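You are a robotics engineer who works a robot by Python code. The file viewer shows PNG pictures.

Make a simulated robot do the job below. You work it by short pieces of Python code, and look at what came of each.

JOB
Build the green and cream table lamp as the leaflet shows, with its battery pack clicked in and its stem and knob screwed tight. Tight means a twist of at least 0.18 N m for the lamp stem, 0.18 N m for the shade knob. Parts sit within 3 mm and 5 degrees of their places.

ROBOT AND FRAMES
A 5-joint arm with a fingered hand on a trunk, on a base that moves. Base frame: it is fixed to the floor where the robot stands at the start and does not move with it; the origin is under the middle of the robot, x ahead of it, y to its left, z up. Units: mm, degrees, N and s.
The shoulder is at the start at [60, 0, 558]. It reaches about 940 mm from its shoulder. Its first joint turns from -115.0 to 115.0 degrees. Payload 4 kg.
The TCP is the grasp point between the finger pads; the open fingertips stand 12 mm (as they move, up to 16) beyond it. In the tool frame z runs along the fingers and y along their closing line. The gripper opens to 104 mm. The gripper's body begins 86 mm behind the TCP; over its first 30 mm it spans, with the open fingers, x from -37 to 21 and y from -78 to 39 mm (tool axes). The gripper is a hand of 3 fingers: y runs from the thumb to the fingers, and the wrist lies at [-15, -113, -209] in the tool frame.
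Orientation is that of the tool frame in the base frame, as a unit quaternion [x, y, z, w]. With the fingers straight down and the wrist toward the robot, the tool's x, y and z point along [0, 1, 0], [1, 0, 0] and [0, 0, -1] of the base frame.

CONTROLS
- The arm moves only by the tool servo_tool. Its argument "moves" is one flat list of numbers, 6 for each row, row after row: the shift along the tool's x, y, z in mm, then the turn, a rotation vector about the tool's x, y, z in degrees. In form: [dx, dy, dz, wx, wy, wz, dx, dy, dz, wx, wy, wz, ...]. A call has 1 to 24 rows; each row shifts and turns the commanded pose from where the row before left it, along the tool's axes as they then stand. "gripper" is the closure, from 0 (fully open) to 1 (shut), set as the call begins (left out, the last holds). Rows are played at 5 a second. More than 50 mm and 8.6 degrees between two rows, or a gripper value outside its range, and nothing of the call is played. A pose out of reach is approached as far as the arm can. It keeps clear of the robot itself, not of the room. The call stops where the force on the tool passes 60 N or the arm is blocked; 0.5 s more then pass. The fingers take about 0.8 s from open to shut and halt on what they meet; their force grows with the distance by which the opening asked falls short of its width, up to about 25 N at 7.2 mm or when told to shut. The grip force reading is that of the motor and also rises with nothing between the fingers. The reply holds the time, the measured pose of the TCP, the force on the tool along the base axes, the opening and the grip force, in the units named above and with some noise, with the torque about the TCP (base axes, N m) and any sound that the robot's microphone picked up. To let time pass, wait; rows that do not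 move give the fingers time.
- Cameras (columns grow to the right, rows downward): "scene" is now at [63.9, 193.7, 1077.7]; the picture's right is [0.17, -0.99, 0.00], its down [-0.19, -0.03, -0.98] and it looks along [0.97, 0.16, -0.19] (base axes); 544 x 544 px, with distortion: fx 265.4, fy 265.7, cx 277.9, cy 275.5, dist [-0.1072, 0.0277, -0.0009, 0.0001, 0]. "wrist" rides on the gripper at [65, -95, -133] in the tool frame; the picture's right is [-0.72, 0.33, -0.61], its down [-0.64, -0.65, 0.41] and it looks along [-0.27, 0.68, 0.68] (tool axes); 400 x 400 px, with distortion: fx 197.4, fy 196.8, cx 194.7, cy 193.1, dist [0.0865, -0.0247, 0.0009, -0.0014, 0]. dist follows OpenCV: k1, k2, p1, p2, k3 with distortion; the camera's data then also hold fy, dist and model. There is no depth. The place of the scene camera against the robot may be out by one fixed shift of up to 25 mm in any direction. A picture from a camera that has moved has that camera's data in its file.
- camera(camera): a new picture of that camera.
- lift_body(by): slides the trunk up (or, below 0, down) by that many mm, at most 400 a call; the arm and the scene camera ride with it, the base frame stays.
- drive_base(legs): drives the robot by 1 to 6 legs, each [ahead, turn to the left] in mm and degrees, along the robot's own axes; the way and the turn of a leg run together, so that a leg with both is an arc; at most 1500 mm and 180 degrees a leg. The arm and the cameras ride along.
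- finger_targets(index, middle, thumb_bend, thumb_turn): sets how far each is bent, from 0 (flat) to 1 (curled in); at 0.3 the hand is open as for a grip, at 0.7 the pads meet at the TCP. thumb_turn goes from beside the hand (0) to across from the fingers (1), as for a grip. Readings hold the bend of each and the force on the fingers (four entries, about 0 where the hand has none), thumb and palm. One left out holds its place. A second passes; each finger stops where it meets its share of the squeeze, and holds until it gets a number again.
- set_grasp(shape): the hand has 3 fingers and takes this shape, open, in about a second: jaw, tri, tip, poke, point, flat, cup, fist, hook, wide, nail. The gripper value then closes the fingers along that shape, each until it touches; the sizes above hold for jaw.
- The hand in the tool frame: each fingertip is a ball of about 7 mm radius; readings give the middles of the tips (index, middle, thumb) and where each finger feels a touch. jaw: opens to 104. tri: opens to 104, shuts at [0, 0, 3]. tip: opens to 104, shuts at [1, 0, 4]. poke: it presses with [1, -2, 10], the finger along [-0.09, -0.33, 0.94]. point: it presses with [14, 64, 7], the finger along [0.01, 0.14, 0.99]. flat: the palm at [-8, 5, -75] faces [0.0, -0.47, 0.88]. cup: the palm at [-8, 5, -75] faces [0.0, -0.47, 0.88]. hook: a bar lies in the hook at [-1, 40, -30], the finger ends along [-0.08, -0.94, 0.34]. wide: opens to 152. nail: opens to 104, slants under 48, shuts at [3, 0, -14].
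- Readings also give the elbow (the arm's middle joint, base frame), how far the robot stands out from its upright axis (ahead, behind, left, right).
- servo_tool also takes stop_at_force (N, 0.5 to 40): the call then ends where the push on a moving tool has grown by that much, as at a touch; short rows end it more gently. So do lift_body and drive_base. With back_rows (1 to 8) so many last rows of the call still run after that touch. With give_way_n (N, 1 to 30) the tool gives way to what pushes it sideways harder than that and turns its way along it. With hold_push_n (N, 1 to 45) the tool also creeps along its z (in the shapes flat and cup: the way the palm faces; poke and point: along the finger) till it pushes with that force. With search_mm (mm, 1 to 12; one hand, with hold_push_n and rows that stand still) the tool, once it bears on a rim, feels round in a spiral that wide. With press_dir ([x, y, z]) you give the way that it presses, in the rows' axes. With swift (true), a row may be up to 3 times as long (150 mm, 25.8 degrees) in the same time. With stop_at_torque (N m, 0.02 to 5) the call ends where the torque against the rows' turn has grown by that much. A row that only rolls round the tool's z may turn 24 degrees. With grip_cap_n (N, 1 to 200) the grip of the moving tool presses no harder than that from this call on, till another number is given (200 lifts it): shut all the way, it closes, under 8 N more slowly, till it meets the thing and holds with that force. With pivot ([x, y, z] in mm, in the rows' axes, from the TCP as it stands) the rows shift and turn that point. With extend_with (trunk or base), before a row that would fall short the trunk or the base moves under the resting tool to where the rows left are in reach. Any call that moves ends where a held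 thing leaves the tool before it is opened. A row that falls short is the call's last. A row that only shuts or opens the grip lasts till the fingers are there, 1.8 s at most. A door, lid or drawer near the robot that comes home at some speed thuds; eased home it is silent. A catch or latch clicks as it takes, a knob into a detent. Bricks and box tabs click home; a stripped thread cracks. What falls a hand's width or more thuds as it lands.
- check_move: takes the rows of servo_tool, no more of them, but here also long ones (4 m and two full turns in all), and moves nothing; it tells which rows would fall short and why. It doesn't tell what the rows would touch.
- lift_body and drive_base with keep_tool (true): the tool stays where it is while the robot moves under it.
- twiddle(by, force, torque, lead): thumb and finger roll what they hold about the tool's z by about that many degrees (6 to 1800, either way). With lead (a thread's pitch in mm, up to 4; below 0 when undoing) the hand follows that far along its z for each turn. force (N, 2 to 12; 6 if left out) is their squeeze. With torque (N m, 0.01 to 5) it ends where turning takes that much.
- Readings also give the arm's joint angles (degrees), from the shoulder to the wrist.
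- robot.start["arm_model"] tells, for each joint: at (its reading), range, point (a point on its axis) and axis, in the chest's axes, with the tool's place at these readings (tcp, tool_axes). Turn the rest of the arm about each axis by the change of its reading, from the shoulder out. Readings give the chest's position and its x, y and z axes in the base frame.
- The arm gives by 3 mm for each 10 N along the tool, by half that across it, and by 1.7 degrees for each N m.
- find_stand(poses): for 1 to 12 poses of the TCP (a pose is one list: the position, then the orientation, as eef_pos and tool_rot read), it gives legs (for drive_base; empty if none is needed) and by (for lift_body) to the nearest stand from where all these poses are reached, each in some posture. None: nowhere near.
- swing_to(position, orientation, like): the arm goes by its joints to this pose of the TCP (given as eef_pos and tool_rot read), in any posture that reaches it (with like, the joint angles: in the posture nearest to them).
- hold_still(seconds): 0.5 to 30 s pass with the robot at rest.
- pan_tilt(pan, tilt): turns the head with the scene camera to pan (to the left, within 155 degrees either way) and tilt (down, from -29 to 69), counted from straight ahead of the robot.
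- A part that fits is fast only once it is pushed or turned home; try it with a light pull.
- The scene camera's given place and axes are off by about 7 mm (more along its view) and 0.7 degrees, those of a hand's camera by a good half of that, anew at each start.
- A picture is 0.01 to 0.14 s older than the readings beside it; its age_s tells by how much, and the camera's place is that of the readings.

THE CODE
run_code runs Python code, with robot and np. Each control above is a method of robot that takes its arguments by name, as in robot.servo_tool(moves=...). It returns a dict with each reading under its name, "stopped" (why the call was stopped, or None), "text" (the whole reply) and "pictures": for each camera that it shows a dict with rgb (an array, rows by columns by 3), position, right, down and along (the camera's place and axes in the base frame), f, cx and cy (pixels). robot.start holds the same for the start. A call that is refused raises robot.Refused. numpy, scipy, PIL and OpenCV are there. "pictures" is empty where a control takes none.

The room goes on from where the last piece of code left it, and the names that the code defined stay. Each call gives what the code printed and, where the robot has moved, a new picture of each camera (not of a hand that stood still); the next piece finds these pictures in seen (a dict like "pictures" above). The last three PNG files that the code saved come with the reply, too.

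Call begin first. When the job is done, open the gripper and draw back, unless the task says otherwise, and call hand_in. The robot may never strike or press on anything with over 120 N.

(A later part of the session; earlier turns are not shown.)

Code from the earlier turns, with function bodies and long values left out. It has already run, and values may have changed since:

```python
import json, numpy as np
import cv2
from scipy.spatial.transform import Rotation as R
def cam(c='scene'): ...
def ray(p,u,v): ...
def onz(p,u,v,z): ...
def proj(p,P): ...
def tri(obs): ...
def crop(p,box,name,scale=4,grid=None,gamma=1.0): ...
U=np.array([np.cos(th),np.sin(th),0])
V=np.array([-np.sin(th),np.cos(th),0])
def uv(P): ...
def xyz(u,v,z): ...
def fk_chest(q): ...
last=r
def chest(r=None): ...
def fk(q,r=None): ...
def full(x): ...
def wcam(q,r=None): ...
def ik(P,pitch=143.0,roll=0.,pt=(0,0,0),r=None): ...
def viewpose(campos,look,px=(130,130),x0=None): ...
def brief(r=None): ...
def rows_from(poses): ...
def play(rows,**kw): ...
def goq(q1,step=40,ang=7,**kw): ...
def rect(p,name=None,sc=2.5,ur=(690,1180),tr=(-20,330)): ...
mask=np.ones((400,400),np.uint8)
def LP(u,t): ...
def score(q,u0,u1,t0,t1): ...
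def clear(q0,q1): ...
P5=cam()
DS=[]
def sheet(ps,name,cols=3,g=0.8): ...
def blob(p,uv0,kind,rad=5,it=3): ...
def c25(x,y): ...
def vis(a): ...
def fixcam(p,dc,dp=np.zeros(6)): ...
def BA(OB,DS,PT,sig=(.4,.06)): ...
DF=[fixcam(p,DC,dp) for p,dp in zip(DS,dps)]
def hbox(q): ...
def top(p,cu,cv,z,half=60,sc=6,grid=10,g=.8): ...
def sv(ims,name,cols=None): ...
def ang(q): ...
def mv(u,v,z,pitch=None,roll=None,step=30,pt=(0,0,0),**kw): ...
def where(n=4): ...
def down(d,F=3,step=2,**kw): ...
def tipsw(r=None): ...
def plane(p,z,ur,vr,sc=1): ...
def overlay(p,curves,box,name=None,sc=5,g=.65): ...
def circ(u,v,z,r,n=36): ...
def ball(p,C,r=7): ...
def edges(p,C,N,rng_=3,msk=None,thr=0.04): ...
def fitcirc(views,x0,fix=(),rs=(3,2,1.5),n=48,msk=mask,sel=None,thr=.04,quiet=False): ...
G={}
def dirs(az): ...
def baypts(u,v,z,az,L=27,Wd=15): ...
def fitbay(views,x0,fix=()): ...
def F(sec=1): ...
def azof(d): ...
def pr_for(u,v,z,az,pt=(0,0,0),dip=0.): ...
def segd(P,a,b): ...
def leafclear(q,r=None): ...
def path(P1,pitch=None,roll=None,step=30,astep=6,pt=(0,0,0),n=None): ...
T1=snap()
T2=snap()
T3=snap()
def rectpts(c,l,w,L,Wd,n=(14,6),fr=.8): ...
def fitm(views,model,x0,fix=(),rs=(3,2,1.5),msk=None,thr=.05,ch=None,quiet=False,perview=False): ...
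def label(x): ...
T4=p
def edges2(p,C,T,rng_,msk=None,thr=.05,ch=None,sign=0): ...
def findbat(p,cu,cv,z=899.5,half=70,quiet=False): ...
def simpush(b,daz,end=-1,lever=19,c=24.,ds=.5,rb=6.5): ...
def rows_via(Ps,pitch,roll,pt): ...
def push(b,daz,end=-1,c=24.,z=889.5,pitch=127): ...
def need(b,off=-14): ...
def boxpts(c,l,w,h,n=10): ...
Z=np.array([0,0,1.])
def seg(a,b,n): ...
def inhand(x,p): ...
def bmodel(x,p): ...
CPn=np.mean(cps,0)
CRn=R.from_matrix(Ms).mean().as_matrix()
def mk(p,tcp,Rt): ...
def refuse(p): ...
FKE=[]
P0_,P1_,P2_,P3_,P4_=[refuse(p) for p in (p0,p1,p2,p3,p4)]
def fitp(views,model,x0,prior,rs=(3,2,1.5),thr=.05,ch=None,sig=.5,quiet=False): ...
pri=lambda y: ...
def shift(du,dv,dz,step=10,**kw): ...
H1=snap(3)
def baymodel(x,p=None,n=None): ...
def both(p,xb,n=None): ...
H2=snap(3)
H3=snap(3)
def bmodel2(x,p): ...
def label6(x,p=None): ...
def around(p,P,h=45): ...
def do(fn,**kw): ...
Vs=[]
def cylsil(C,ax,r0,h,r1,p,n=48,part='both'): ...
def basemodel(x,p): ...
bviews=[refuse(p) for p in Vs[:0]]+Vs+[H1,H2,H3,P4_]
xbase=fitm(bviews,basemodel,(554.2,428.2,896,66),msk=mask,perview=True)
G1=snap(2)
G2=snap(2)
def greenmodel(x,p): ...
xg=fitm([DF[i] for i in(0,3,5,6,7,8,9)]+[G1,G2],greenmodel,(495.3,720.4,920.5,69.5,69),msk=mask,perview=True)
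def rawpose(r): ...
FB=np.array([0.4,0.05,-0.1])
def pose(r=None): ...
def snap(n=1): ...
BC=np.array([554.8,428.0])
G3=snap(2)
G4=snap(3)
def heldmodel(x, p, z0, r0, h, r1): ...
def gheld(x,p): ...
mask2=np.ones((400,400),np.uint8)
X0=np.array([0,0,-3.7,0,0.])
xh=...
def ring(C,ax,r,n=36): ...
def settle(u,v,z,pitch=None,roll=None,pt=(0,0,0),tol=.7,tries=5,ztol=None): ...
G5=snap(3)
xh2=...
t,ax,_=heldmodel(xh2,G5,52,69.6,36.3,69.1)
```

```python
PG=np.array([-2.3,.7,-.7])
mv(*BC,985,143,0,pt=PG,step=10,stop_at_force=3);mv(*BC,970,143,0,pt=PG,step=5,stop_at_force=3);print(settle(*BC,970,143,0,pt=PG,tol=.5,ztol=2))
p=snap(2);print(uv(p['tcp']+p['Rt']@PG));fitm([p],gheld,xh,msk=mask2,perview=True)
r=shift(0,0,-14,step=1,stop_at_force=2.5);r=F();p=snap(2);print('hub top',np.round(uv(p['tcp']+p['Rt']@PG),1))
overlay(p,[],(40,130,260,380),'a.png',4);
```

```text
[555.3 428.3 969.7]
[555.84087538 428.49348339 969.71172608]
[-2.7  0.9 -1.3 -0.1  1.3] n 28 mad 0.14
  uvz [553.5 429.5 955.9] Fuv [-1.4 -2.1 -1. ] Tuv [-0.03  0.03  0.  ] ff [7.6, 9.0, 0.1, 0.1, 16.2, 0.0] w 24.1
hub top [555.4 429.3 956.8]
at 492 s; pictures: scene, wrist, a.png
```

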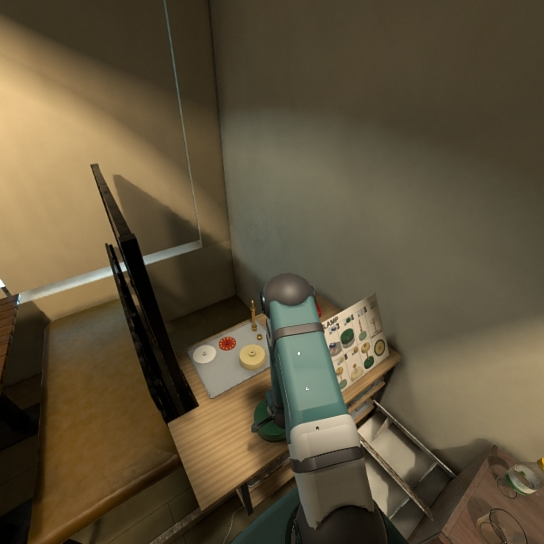

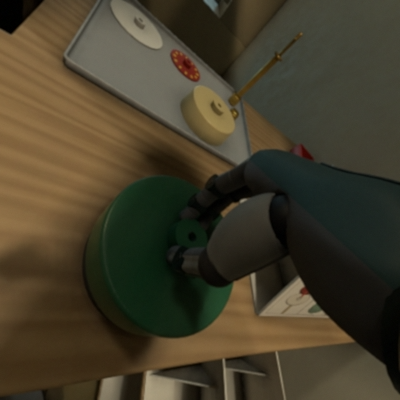

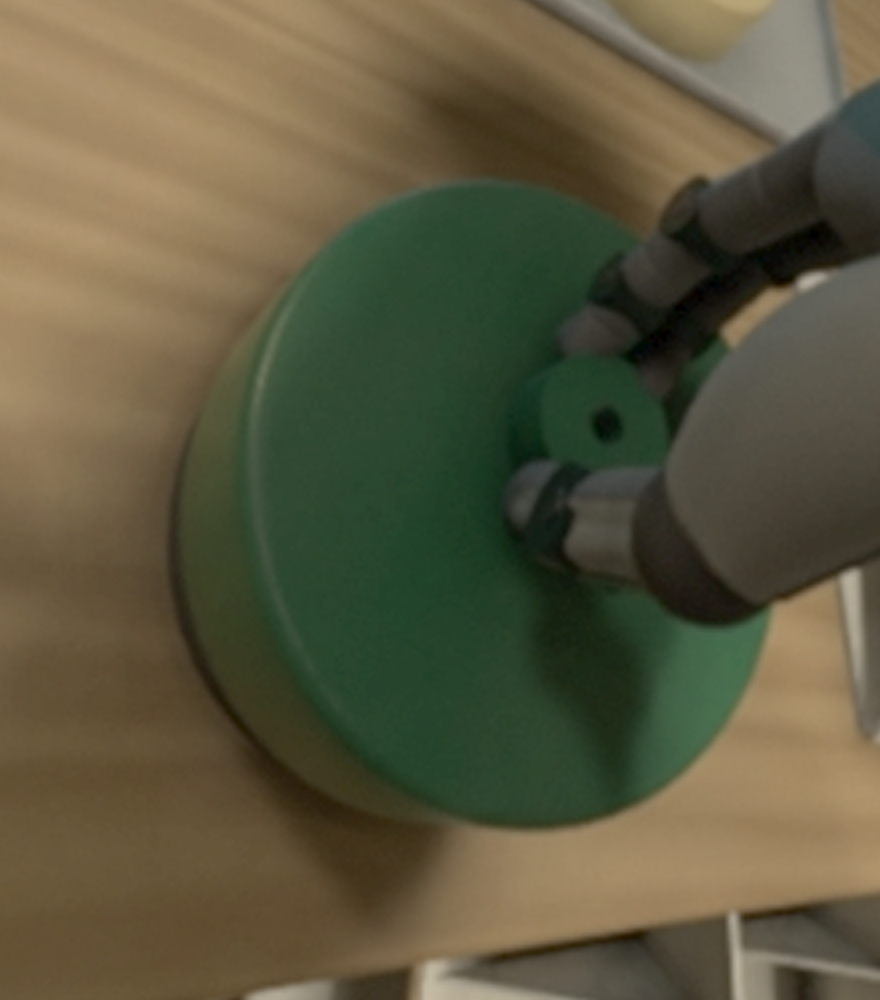

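```python
def Fm(sec=1):
    r=F(sec);return uv(np.array(r.get('mean force',r['wrist_force'])))
shift(-.6,-1.0,0);f=Fm()
for i in range(6):
    r=shift(np.clip(f[0]*.3,-1,1),np.clip(f[1]*.3,-1,1),-5,step=1,stop_at_force=3.5);f=Fm()
    print('hub top',np.round(uv(pose()[0]+pose()[1]@PG),1))
    if r['stopped']: break
p=snap(2);overlay(p,[],(40,130,260,380),'a.png',4);
```

```text
uvz [552.6 427.1 955.7] Fuv [-0.1 -0.2 -1.6] Tuv [-0.    0.01  0.02] ff [7.1, 10.0, 0.0, 0.1, 16.2, 0.1] w 23.4
  uvz [552.5 427.7 950.4] Fuv [ 0.1  0.2 -1.5] Tuv [-0.03 -0.01  0.02] ff [7.1, 9.9, 0.0, 0.0, 16.1, 0.0] w 23.4
hub top [554.3 428.1 951.7]
  uvz [552.7 428.1 944.4] Fuv [-0.1 -0.  -1.4] Tuv [ 0.02  0.02 -0.01] ff [7.2, 10.0, 0.1, 0.0, 16.0, 0.0] w 23.3
hub top [554.4 427.1 945.7]
  uvz [552.9 428.1 939.8] Fuv [ 0.   0.  -1.5] Tuv [0.01 0.02 0.  ] ff [7.0, 10.0, 0.0, 0.1, 16.0, 0.0] w 23.3
hub top [554.8 427.8 941.1]
  uvz [552.8 429.1 936.5] Fuv [-0.2 -0.6 -1.4] Tuv [-0.01  0.03  0.01] ff [6.9, 9.9, 0.0, 0.0, 16.2, 0.1] w 23.3
hub top [554.5 428.7 937.5]
   >> servo_tool {'stopped in row 3': "the force on the tool changed by as much as was asked; the commanded pose now lies on the row's line, as far along as the tool got"}
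STOPPED stopped in row 3: the force on the tool changed by as much as was asked; the commanded pose now lies on the row's line, as far along as the tool got
  uvz [552.8 428.5 935.1] Fuv [-0.1  0.1  0.1] Tuv [ 0.   -0.02  0.02] ff [7.2, 10.1, 0.0, 0.0, 16.3, 0.2] w 23.4
hub top [554.4 428.4 936.3]
at 506 s; pictures: scene, wrist, a.png
```

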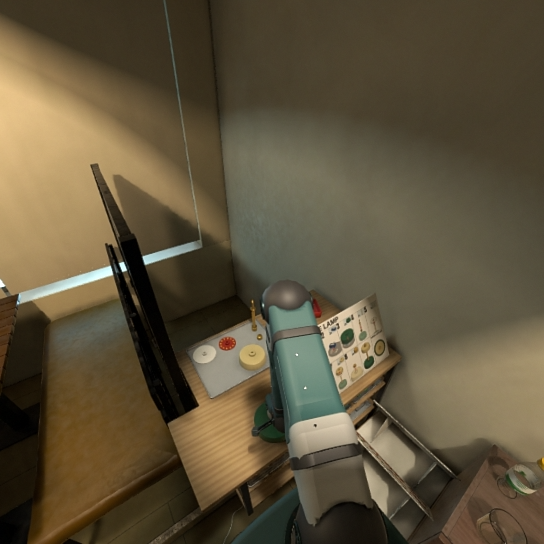

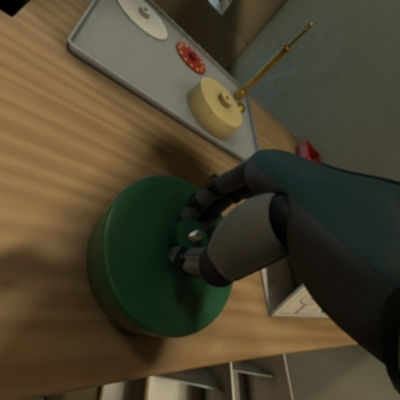

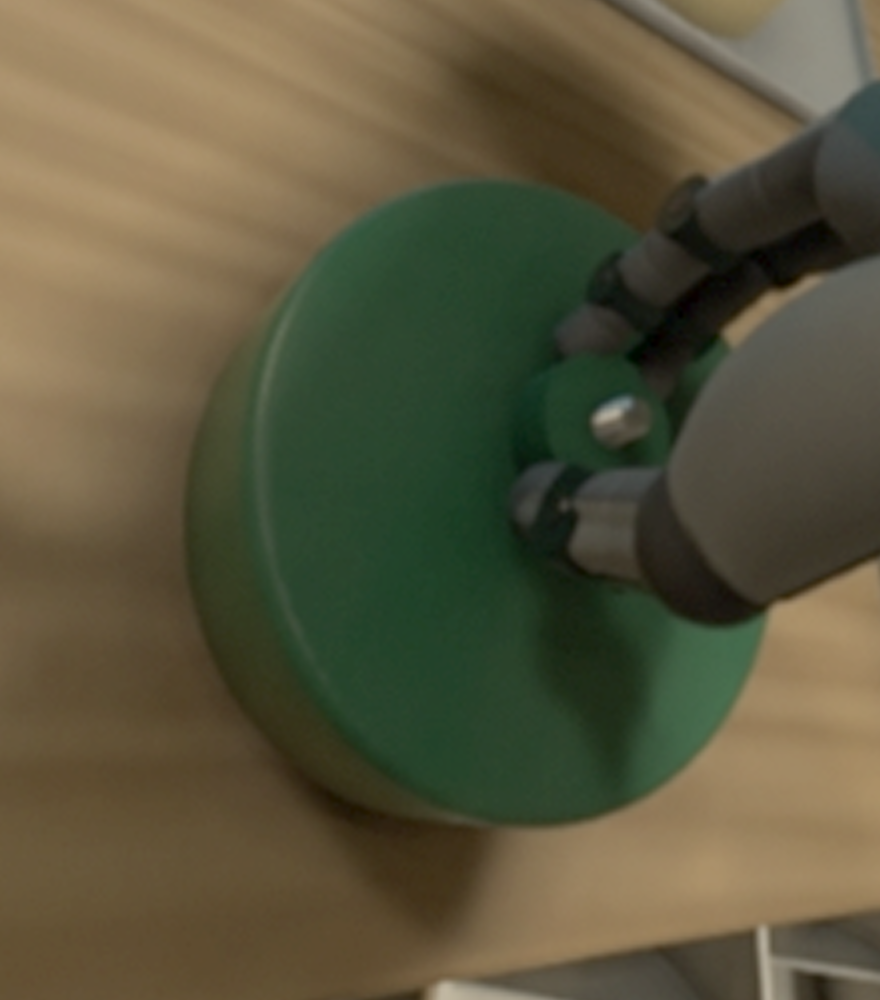

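```python
shift(0,0,-1.5,step=1);Fm();shift(0,0,1.2);play([0]*24,gripper=.5);shift(0,0,45,step=10)
BC=np.array([554.5,428.0])
C1=snap(2);mv(570,450,1000,155,-30);C2=snap(2)
fitm([C1,C2],greenmodel,(*BC,920.3,69.6,69.1),msk=mask2,perview=True)
fitcirc([C1,C2],(*BC,936,16.8),thr=.02,msk=mask2)
# stem
stemv=[refuse(p) for p in (T1,T2,T3,T4)]+[DF[i] for i in (0,3,7,8)]
def stemcur(u,v): return [circ(u,v,z,r,20) for z,r in((884,11),(906,11),(1020,10),(1023,10),(1069,4))]
ims=[overlay(p,stemcur(742,857),b,None,sc) for p,b,sc in ((stemv[2],(160,90,360,190),7),(stemv[3],(200,75,400,175),7))]
sv(ims,'b.png',1)
sv([overlay(p,[],(60,170,260,370),None,3.5) for p in (C1,C2)],'a.png')
```

```text
uvz [552.5 428.3 934.9] Fuv [0.8 1.3 2.6] Tuv [0.05 0.03 0.02] ff [7.5, 10.6, 0.0, 0.0, 15.7, 0.1] w 23.4
[554.  427.  922.8  68.   68.2] n 70 mad 0.14
[553.2 426.8 939.8  16.6] n 68 mad 0.16
at 515 s; pictures: scene, wrist, b.png, a.png
```

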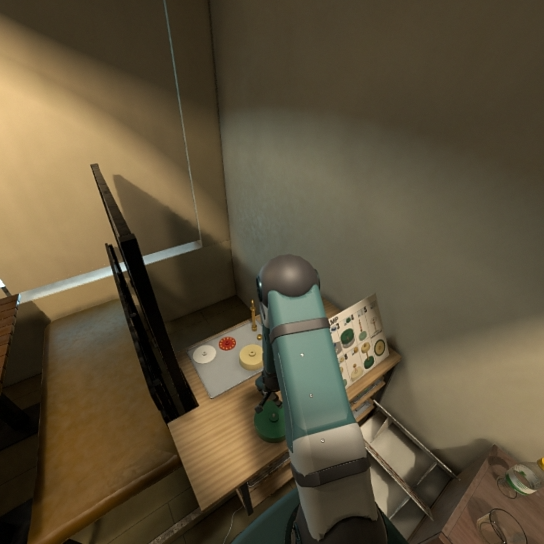

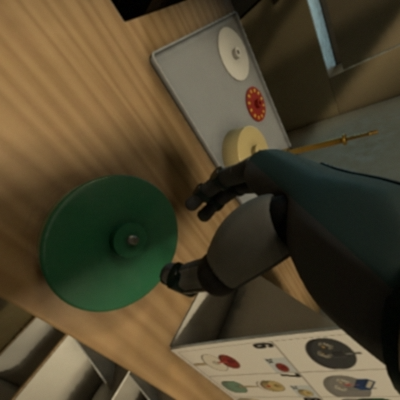

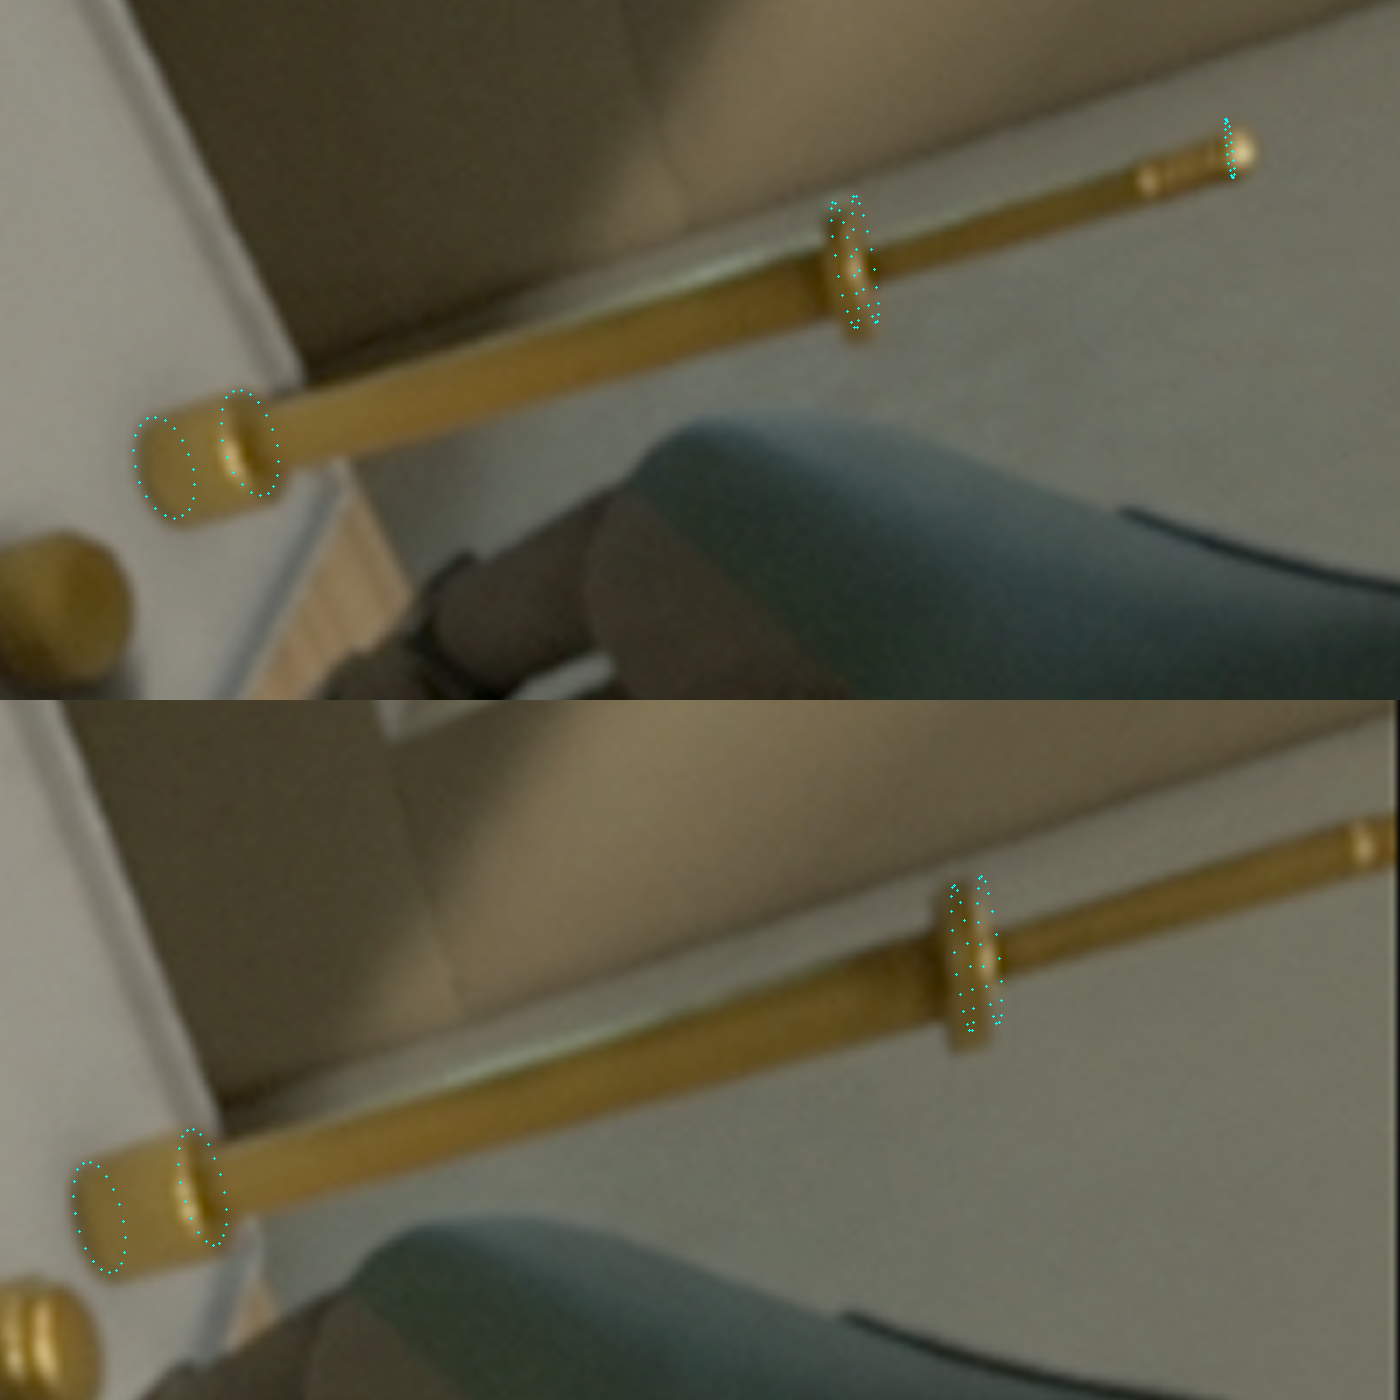

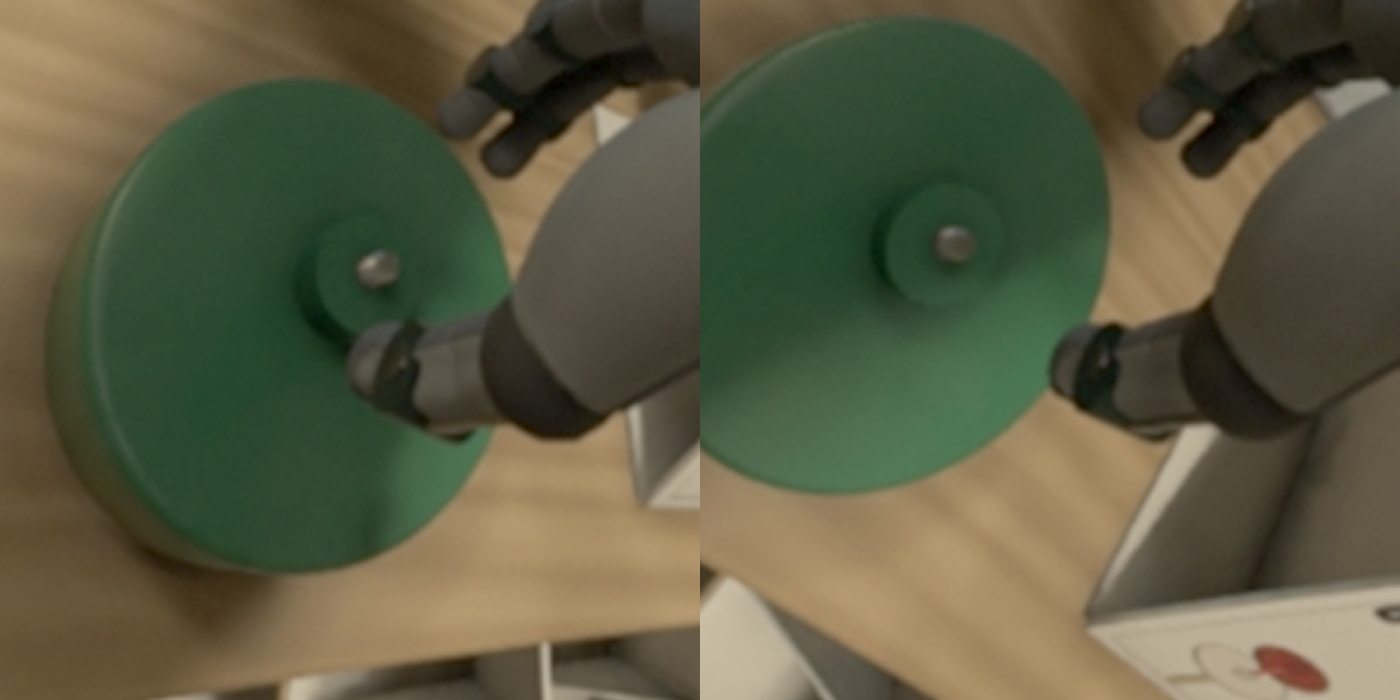

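```python
for a in [(318,677),(430,635),(470,620),(505,565),(560,540),(700,495),(255,640),(400,635),(480,605),(600,570),(690,530)]:
    print(a,np.round(uv(onz(P5,a[0]/2-.25,a[1]/2-.25,0))))
for a in [(0,680),(250,600),(510,520)]: print('kerb',np.round(uv(onz(P5,a[0]/2,a[1]/2,0))))
# robot base outline in two wrist views
crop(DS[5],(0,0,200,140),'a.png',5,grid=20,gamma=.6)
def stemmodel(x,p,parts=((0,22,11.5),(26,130,7),(143,185,3.7))):
    ax=x[3]*U/100+x[4]*V/100+Z;ax/=np.linalg.norm(ax);C=xyz(*x[:3]);P=[];T=[]
    for z0,z1,r in parts:
        for z in np.linspace(z0+3,z1-3,max(3,int((z1-z0)/8))):
            c=C+z*ax;n=np.cross(ax,c-p['position']);n/=np.linalg.norm(n);P+=[c+r*n,c-r*n];T+=[ax,ax]
    return np.array(P),np.array(T)
xs=fitm(stemv,stemmodel,(743,857.3,884,0,0),fix=(2,3,4),msk=mask,perview=True,rs=(2,1.5,1.5))
for rr in (3.2,3.6,4.0):
    fitm(stemv[1:4],lambda x,p:stemmodel(x,p,((143,185,x[5]),)),(*xs,rr),fix=(1,2,3,4),msk=mask,perview=True,rs=(1.5,1.5))
fitm(stemv[1:4],lambda x,p:stemmodel(x,p,((26,130,x[5]),)),(*xs,7),fix=(1,2,3,4),msk=mask,perview=True,rs=(1.5,1.5));
```

```text
(318, 677) [-263.  339.    0.]
(430, 635) [ 46. 345.   0.]
(470, 620) [158. 347.   0.]
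(505, 565) [295. 461.   0.]
(560, 540) [462. 478.   0.]
(700, 495) [894. 467.   0.]
(255, 640) [-409.  495.    0.]
(400, 635) [-29. 373.   0.]
(480, 605) [195. 377.   0.]
(600, 570) [533. 356.   0.]
(690, 530) [818. 377.   0.]
kerb [-1139.   630.     0.]
kerb [-403.  610.    0.]
kerb [352. 583.   0.]
[742.8 856.5 884.    0.    0. ] n 274 mad 0.29
[743.3 856.5 884.    0.    0.    3.1] n 26 mad 0.09
[743.3 856.5 884.    0.    0.    3.1] n 26 mad 0.09
[743.3 856.5 884.    0.    0.    3.1] n 25 mad 0.09
[742.7 856.5 884.    0.    0.    7. ] n 57 mad 0.11
at 515 s; pictures: a.png
```

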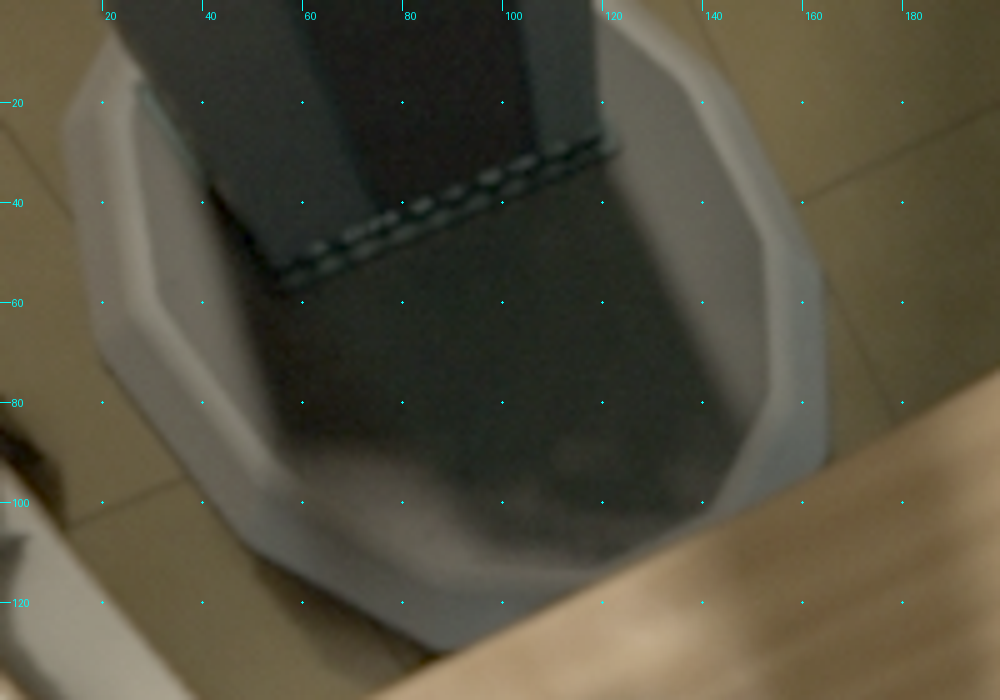

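```python
mv(560,520,1130,143,0);do('lift_body',by=-90);brief()
def drive(d,turn=0):
    r=do('drive_base',legs=[[d,turn]]);x,y,h=r['robot x, y, heading'];print('drive',r['stopped'],np.round(uv(np.array([x,y,0])),1),h,np.round(uv(np.array(r['chest position'])),1));return r
drive(85)
do('set_grasp',shape='tip');play([0]*18,gripper=.7)
ST0=np.array([743.0,856.6])
for z in (1130,1100,1058):
    q,e=ik(xyz(*ST0,z),143,0);print(np.round(q),round(e,2),leafclear(q))
mv(640,700,1110,143,0);SV=[snap(2)]
mv(720,800,1110,143,0,step=20);SV.append(snap(2))
mv(*ST0,1105,143,0,step=15);SV.append(snap(2));brief()
for p in SV: fitm([p],stemmodel,(*ST0,884,0,0),fix=(2,3,4),msk=mask2,perview=True,rs=(2,1.5,1.5))
stemmodel.__defaults__=(((0,22,11.5),(26,130,7),(143,185,3.1)),)
xs=fitm(SV,stemmodel,(*ST0,884,0,0),fix=(2,3,4),msk=mask2,perview=True,rs=(2,1.5,1.5))
def stemcur(u,v,z0=884): return [circ(u,v,z0+z,r,20) for z,r in((0,11.5),(22,11.5),(135,11),(139,11),(189,3))]
sv([overlay(p,stemcur(*xs[:2]),around(p,xyz(*ST0,1010),80),None,4) for p in SV],'a.png')
```

```text
t 518.4 stop None uvz [ 559.8  521.7 1040.9] q [20.1, 30.5, 0.0, 128.1, 0.0, -15.7, -0.1] F [0.3, 0.5, 0.4] T [0.01, -0.03, -0.01] w 52.5 g 0.0 chestz 1293.8 {}
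drive None [404.8  92.    0. ] 60.4 [ 404.1   88.6 1292.7]
[26. 63.  0. 44.  0. 35.  0.] 0.0 [328, 259, 301]
[26. 65.  0. 45.  0. 32.  0.] 0.0 [316, 241, 284]
[26. 69.  0. 45.  0. 29.  0.] 0.0 [297, 215, 263]
t 529.8 stop None uvz [ 743.9  857.  1105.2] q [26.3, 65.2, 0.0, 44.8, 0.0, 33.0, 0.1] F [0.0, 0.0, 0.2] T [0.02, 0.0, 0.01] w 31.1 g 0.1 chestz 1292.3 {}
[754.9 869.1 884.    0.    0. ] n 35 mad 0.22
[746.2 859.4 884.    0.    0. ] n 29 mad 0.31
[742.5 857.3 884.    0.    0. ] n 31 mad 0.19
[744.9 858.6 884.    0.    0. ] n 104 mad 0.32
at 530 s; pictures: scene, wrist, a.png
```

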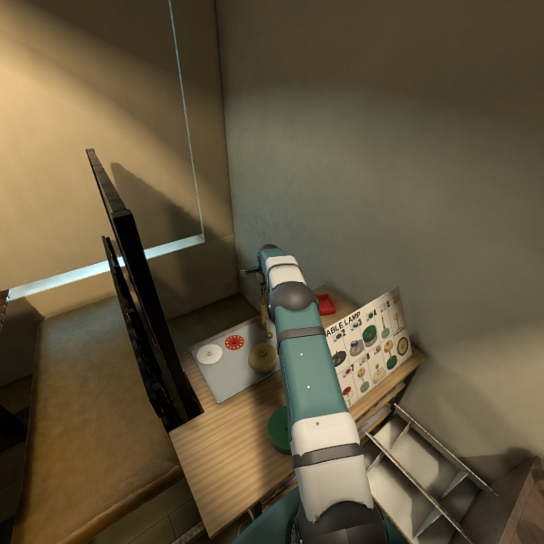

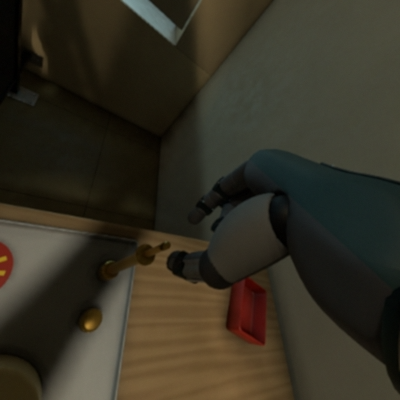

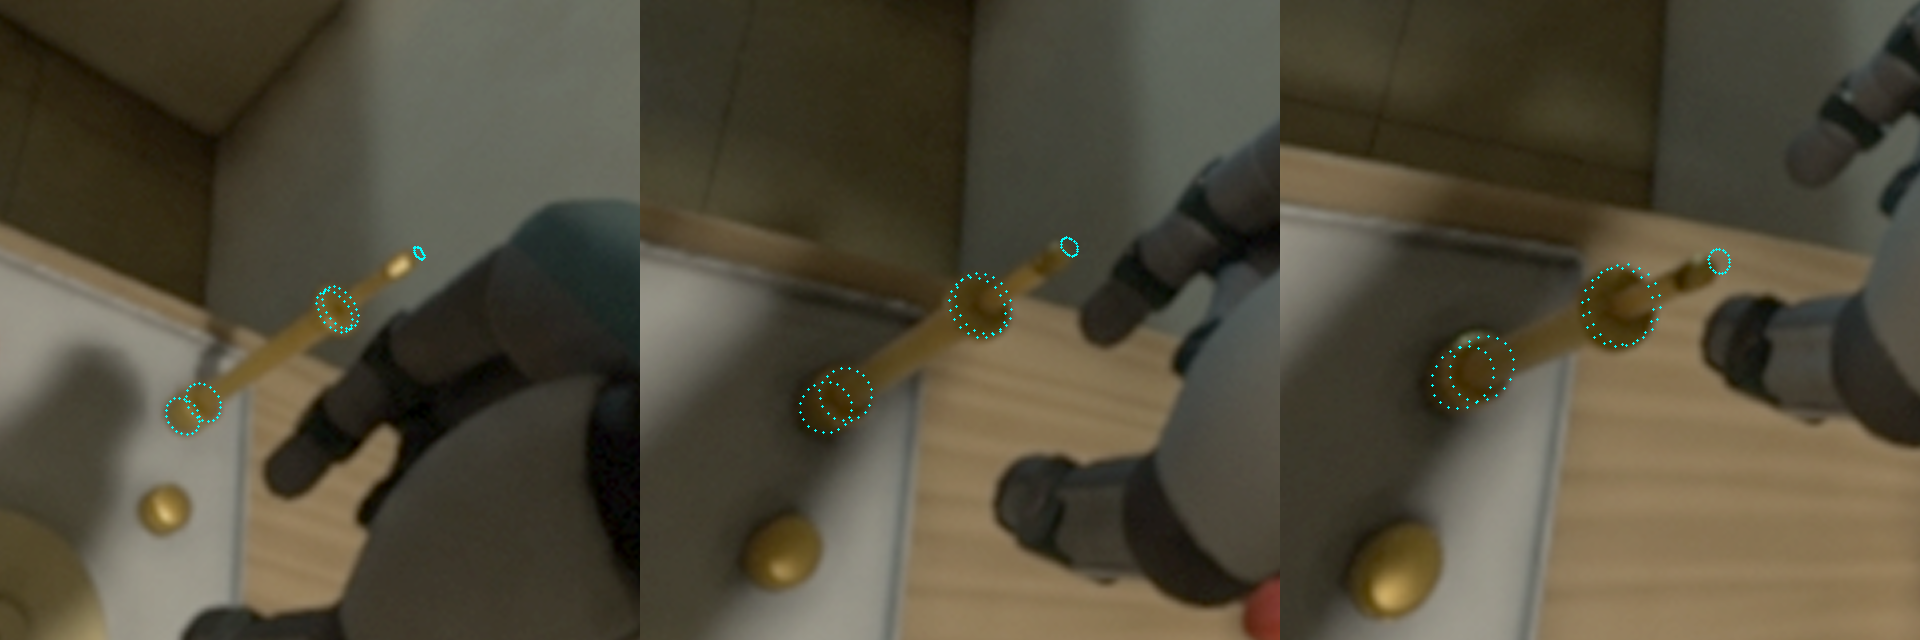

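```python
ST0=np.array([743.0,856.9])
mv(*ST0,1054,143,0,step=6,stop_at_force=2.5);print(settle(*ST0,1054,143,0,tol=.6,ztol=2))
play([0]*18,gripper=.8);p=snap(3);print(np.round(tipsw(),1),last['fingertips'],np.round(uv(p['tcp']),1))
overlay(p,stemcur(*ST0)+[np.array([xyz(*ST0,z) for z in range(884,1073,5)])]+[ball(p,p['tcp']+p['Rt']@np.array(t)) for t in p['tips'][::2]],(100,190,230,300),'a.png',8);
```

```text
[ 742.9  856.4 1054.7]
[[ 750.5  872.7 1050.3]
 [ 750.   849.4 1101.4]
 [ 735.   840.2 1052. ]] [[0.5, 18.0, 4.3], [-9.5, -3.1, -46.9], [-0.3, -18.0, 2.6]] [ 742.7  856.5 1054.6]
at 535 s; pictures: scene, wrist, a.png
```

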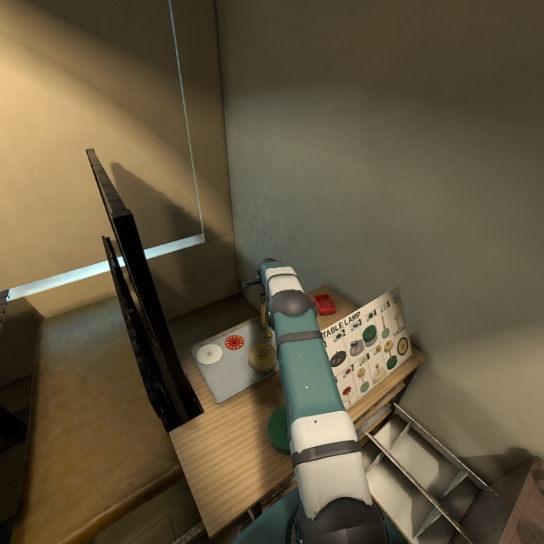

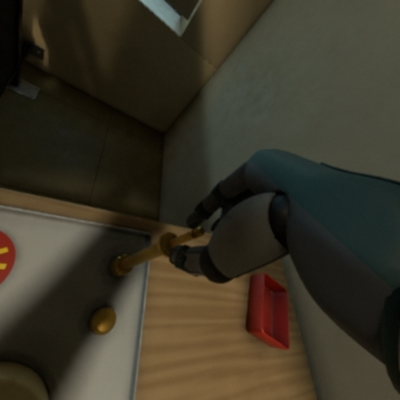

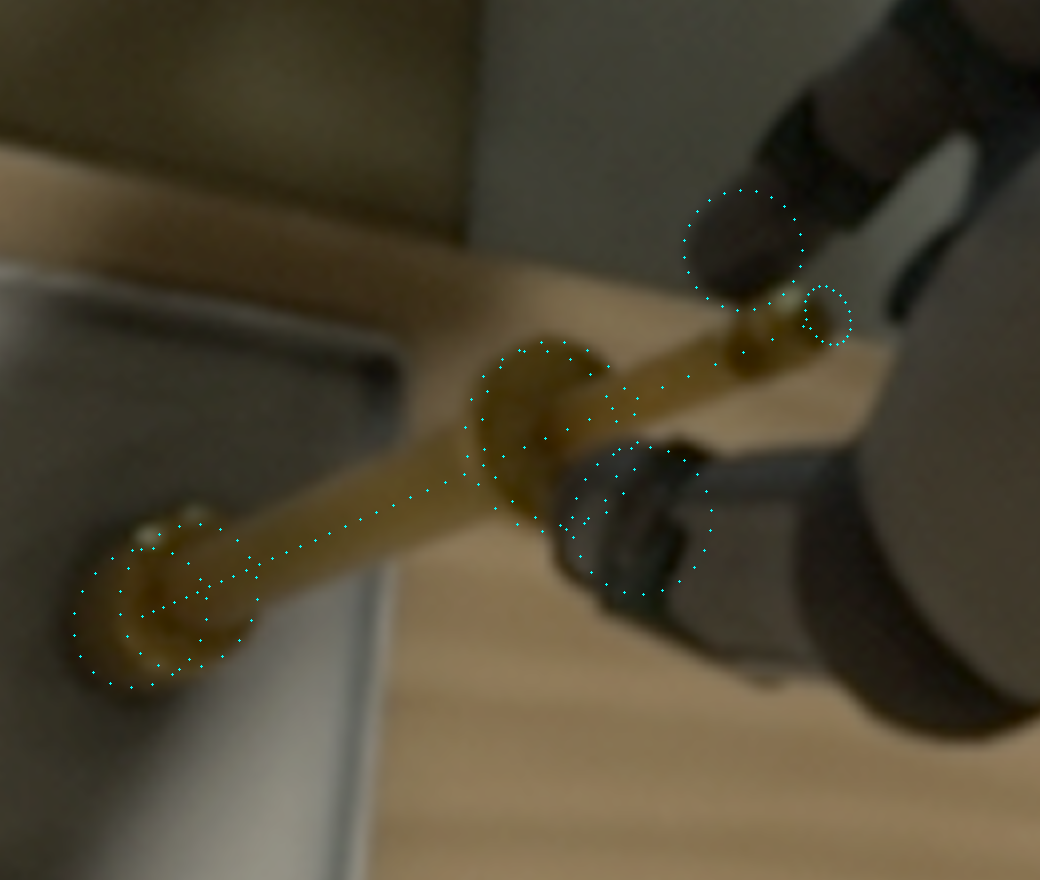

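```python
pz=p
r=play([0]*36,gripper=1,grip_cap_n=12);brief();print(last['fingertips'],last['finger forces'],last.get('touch'));Fm()
p1=snap(2)
shift(0,0,5,step=1.5);Fm();print(last['fingertips'],last.get('touch'));p2=snap(2)
sv([overlay(p,[np.array([xyz(*ST0,z) for z in range(884,1073,8)])],(100,190,230,300),None,6) for p in (p1,p2)],'a.png')
```

```text
t 536.8 stop None uvz [ 743.3  855.8 1054.7] q [26.2, 69.7, 0.0, 44.6, 0.0, 28.8, 0.1] F [0.4, -0.4, -0.2] T [-0.03, 0.02, 0.0] w 0.1 g 11.8 chestz 1292.3 {}
[[2.4, 0.2, 2.4], [-8.6, -2.1, -57.8], [-4.5, -5.9, 1.6]] [0.0, 0.0, 0.1, 0.0, 0.0, 0.1] None
  uvz [ 743.2  855.7 1054.7] Fuv [0.  0.1 0. ] Tuv [-0.01  0.02  0.01] ff [0.0, 0.1, 0.1, 0.1, 0.0, 0.1] w 0.1
  uvz [ 743.8  858.1 1059.4] Fuv [-0.1  0.3 -0.2] Tuv [-0.01  0.02  0.03] ff [0.0, 0.0, 0.1, 0.1, 0.0, 0.0] w 0.1
[[2.4, 0.2, 2.4], [-9.6, -2.1, -57.5], [-5.0, -6.3, 1.6]] None
at 541 s; pictures: scene, wrist, a.png
```

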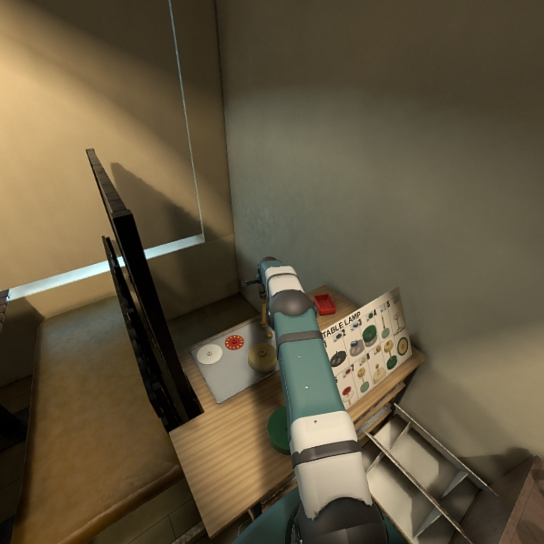

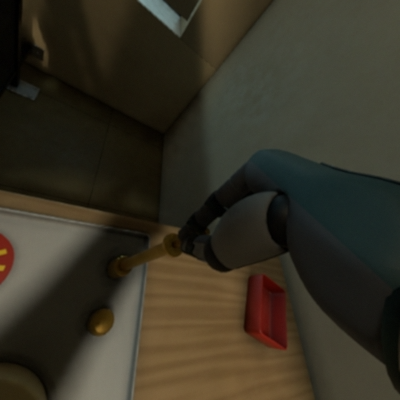

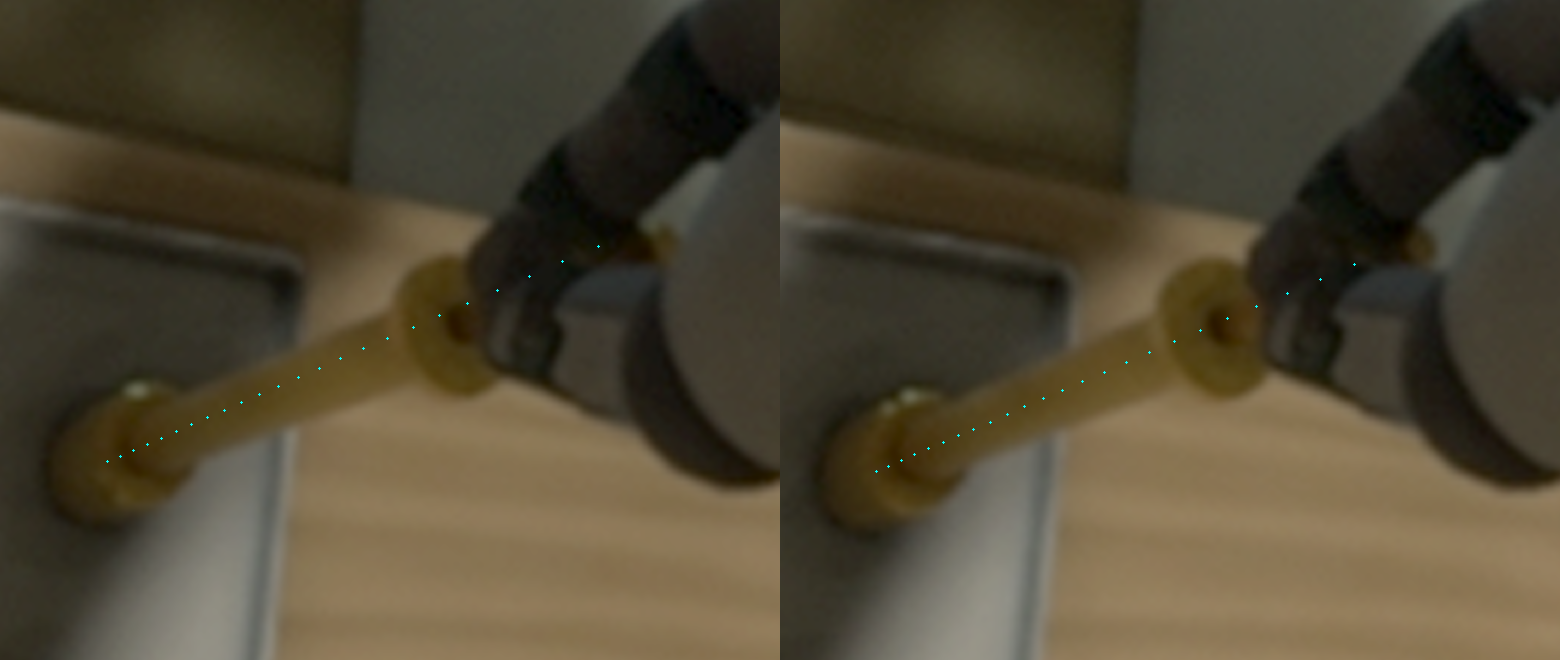

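```python
d=uv(pose()[1]@np.array([.89,-.46,0]));d/=np.linalg.norm(d)
shift(d[0]*11,d[1]*11,0,step=.5);shift(d[0]*7,d[1]*7,0,step=1.5);do('hold_still',seconds=2)
p1=snap(2);shift(0,0,40,step=8);play([0]*18,gripper=.6);mv(*ST0,1105,143,0,step=10);p2=snap(2)
sv([overlay(p,stemcur(*ST0),(90,190,230,300),None,6) for p in (p1,p2)],'a.png')
```

```text
at 554 s; pictures: scene, wrist, a.png
```

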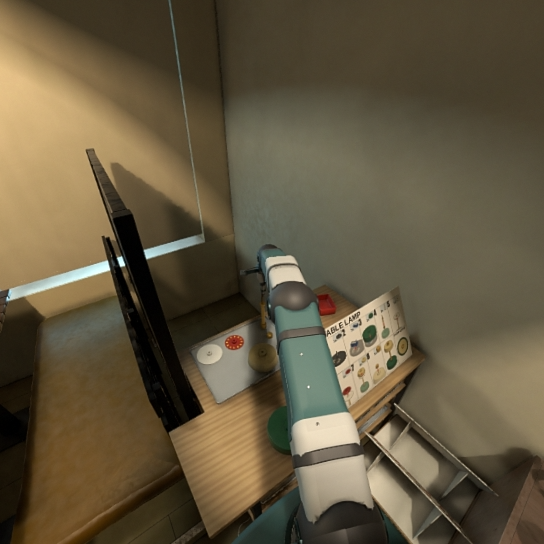

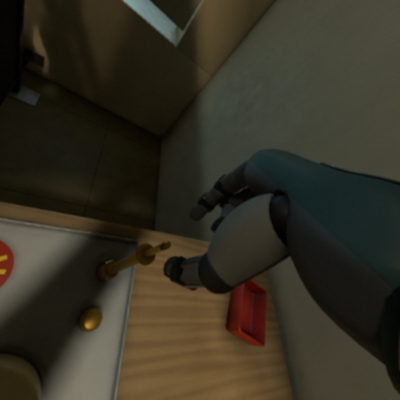

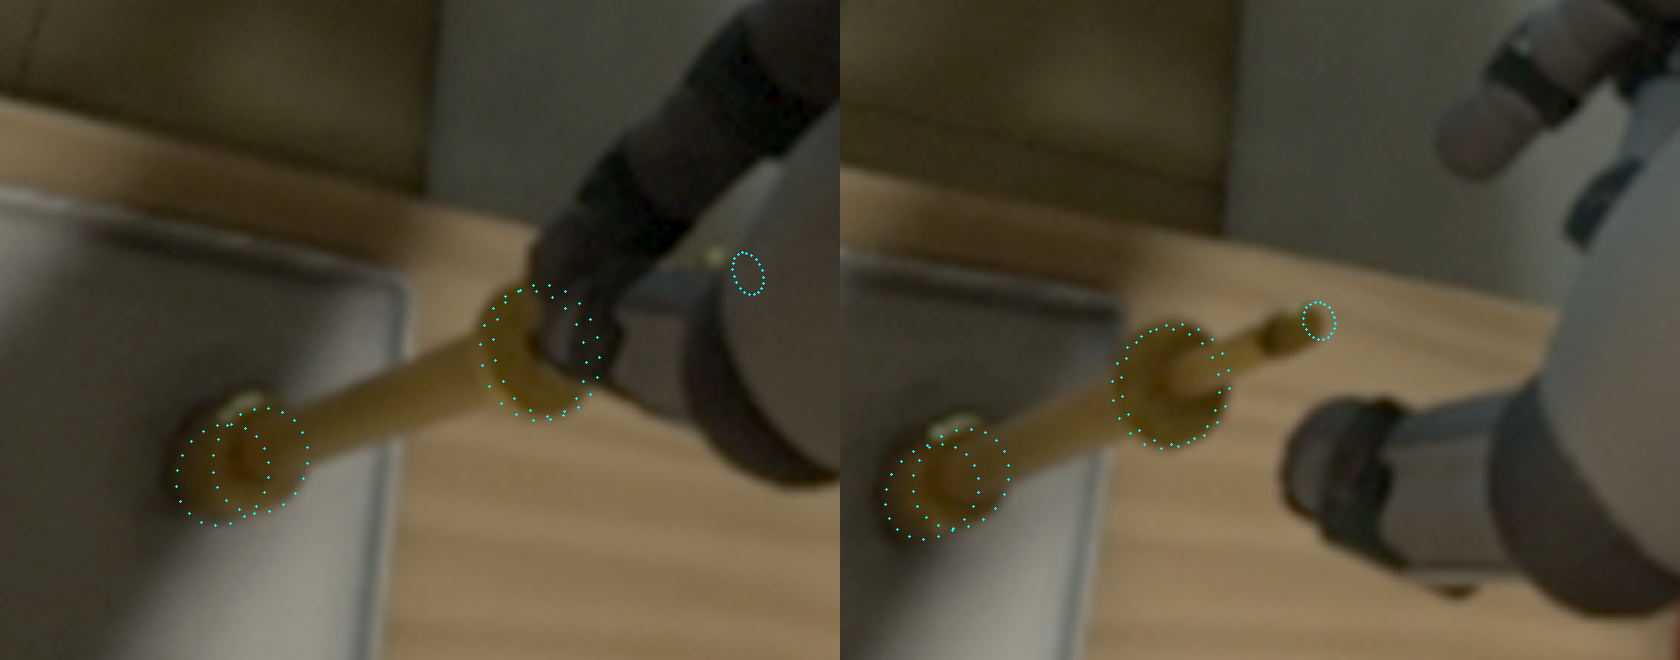

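```python
do('set_grasp',shape='tri');play([0]*18,gripper=.58)
mv(*ST0,1040,143,0,step=8,stop_at_force=2);r=mv(*ST0,1008,143,0,step=4,stop_at_force=2)
print(settle(*ST0,1008,143,0,tol=.6,ztol=1.5));Fm()
play([0]*18,gripper=.76);p=snap(3);print(np.round(tipsw(),1),last['fingertips'],last.get('touch'),np.round(uv(p['tcp']),1))
overlay(p,stemcur(*ST0)+[ball(p,p['tcp']+p['Rt']@np.array(t)) for t in p['tips']],(100,180,260,310),'a.png',7);
```

```text
[ 742.5  857.  1008.8]
  uvz [ 742.2  857.2 1008.7] Fuv [-0.  -0.   0.2] Tuv [ 0.01 -0.02  0.  ] ff [0.0, 0.0, 0.0, 0.0, 0.1, 0.0] w 43.2
[[ 743.1  879.4 1005.8]
 [ 759.1  871.3 1004.3]
 [ 732.2  838.9 1005.1]] [[9.6, 20.2, 3.0], [-8.4, 20.2, 4.5], [1.0, -20.8, 3.8]] None [ 742.8  857.1 1008.9]
at 565 s; pictures: scene, wrist, a.png
```

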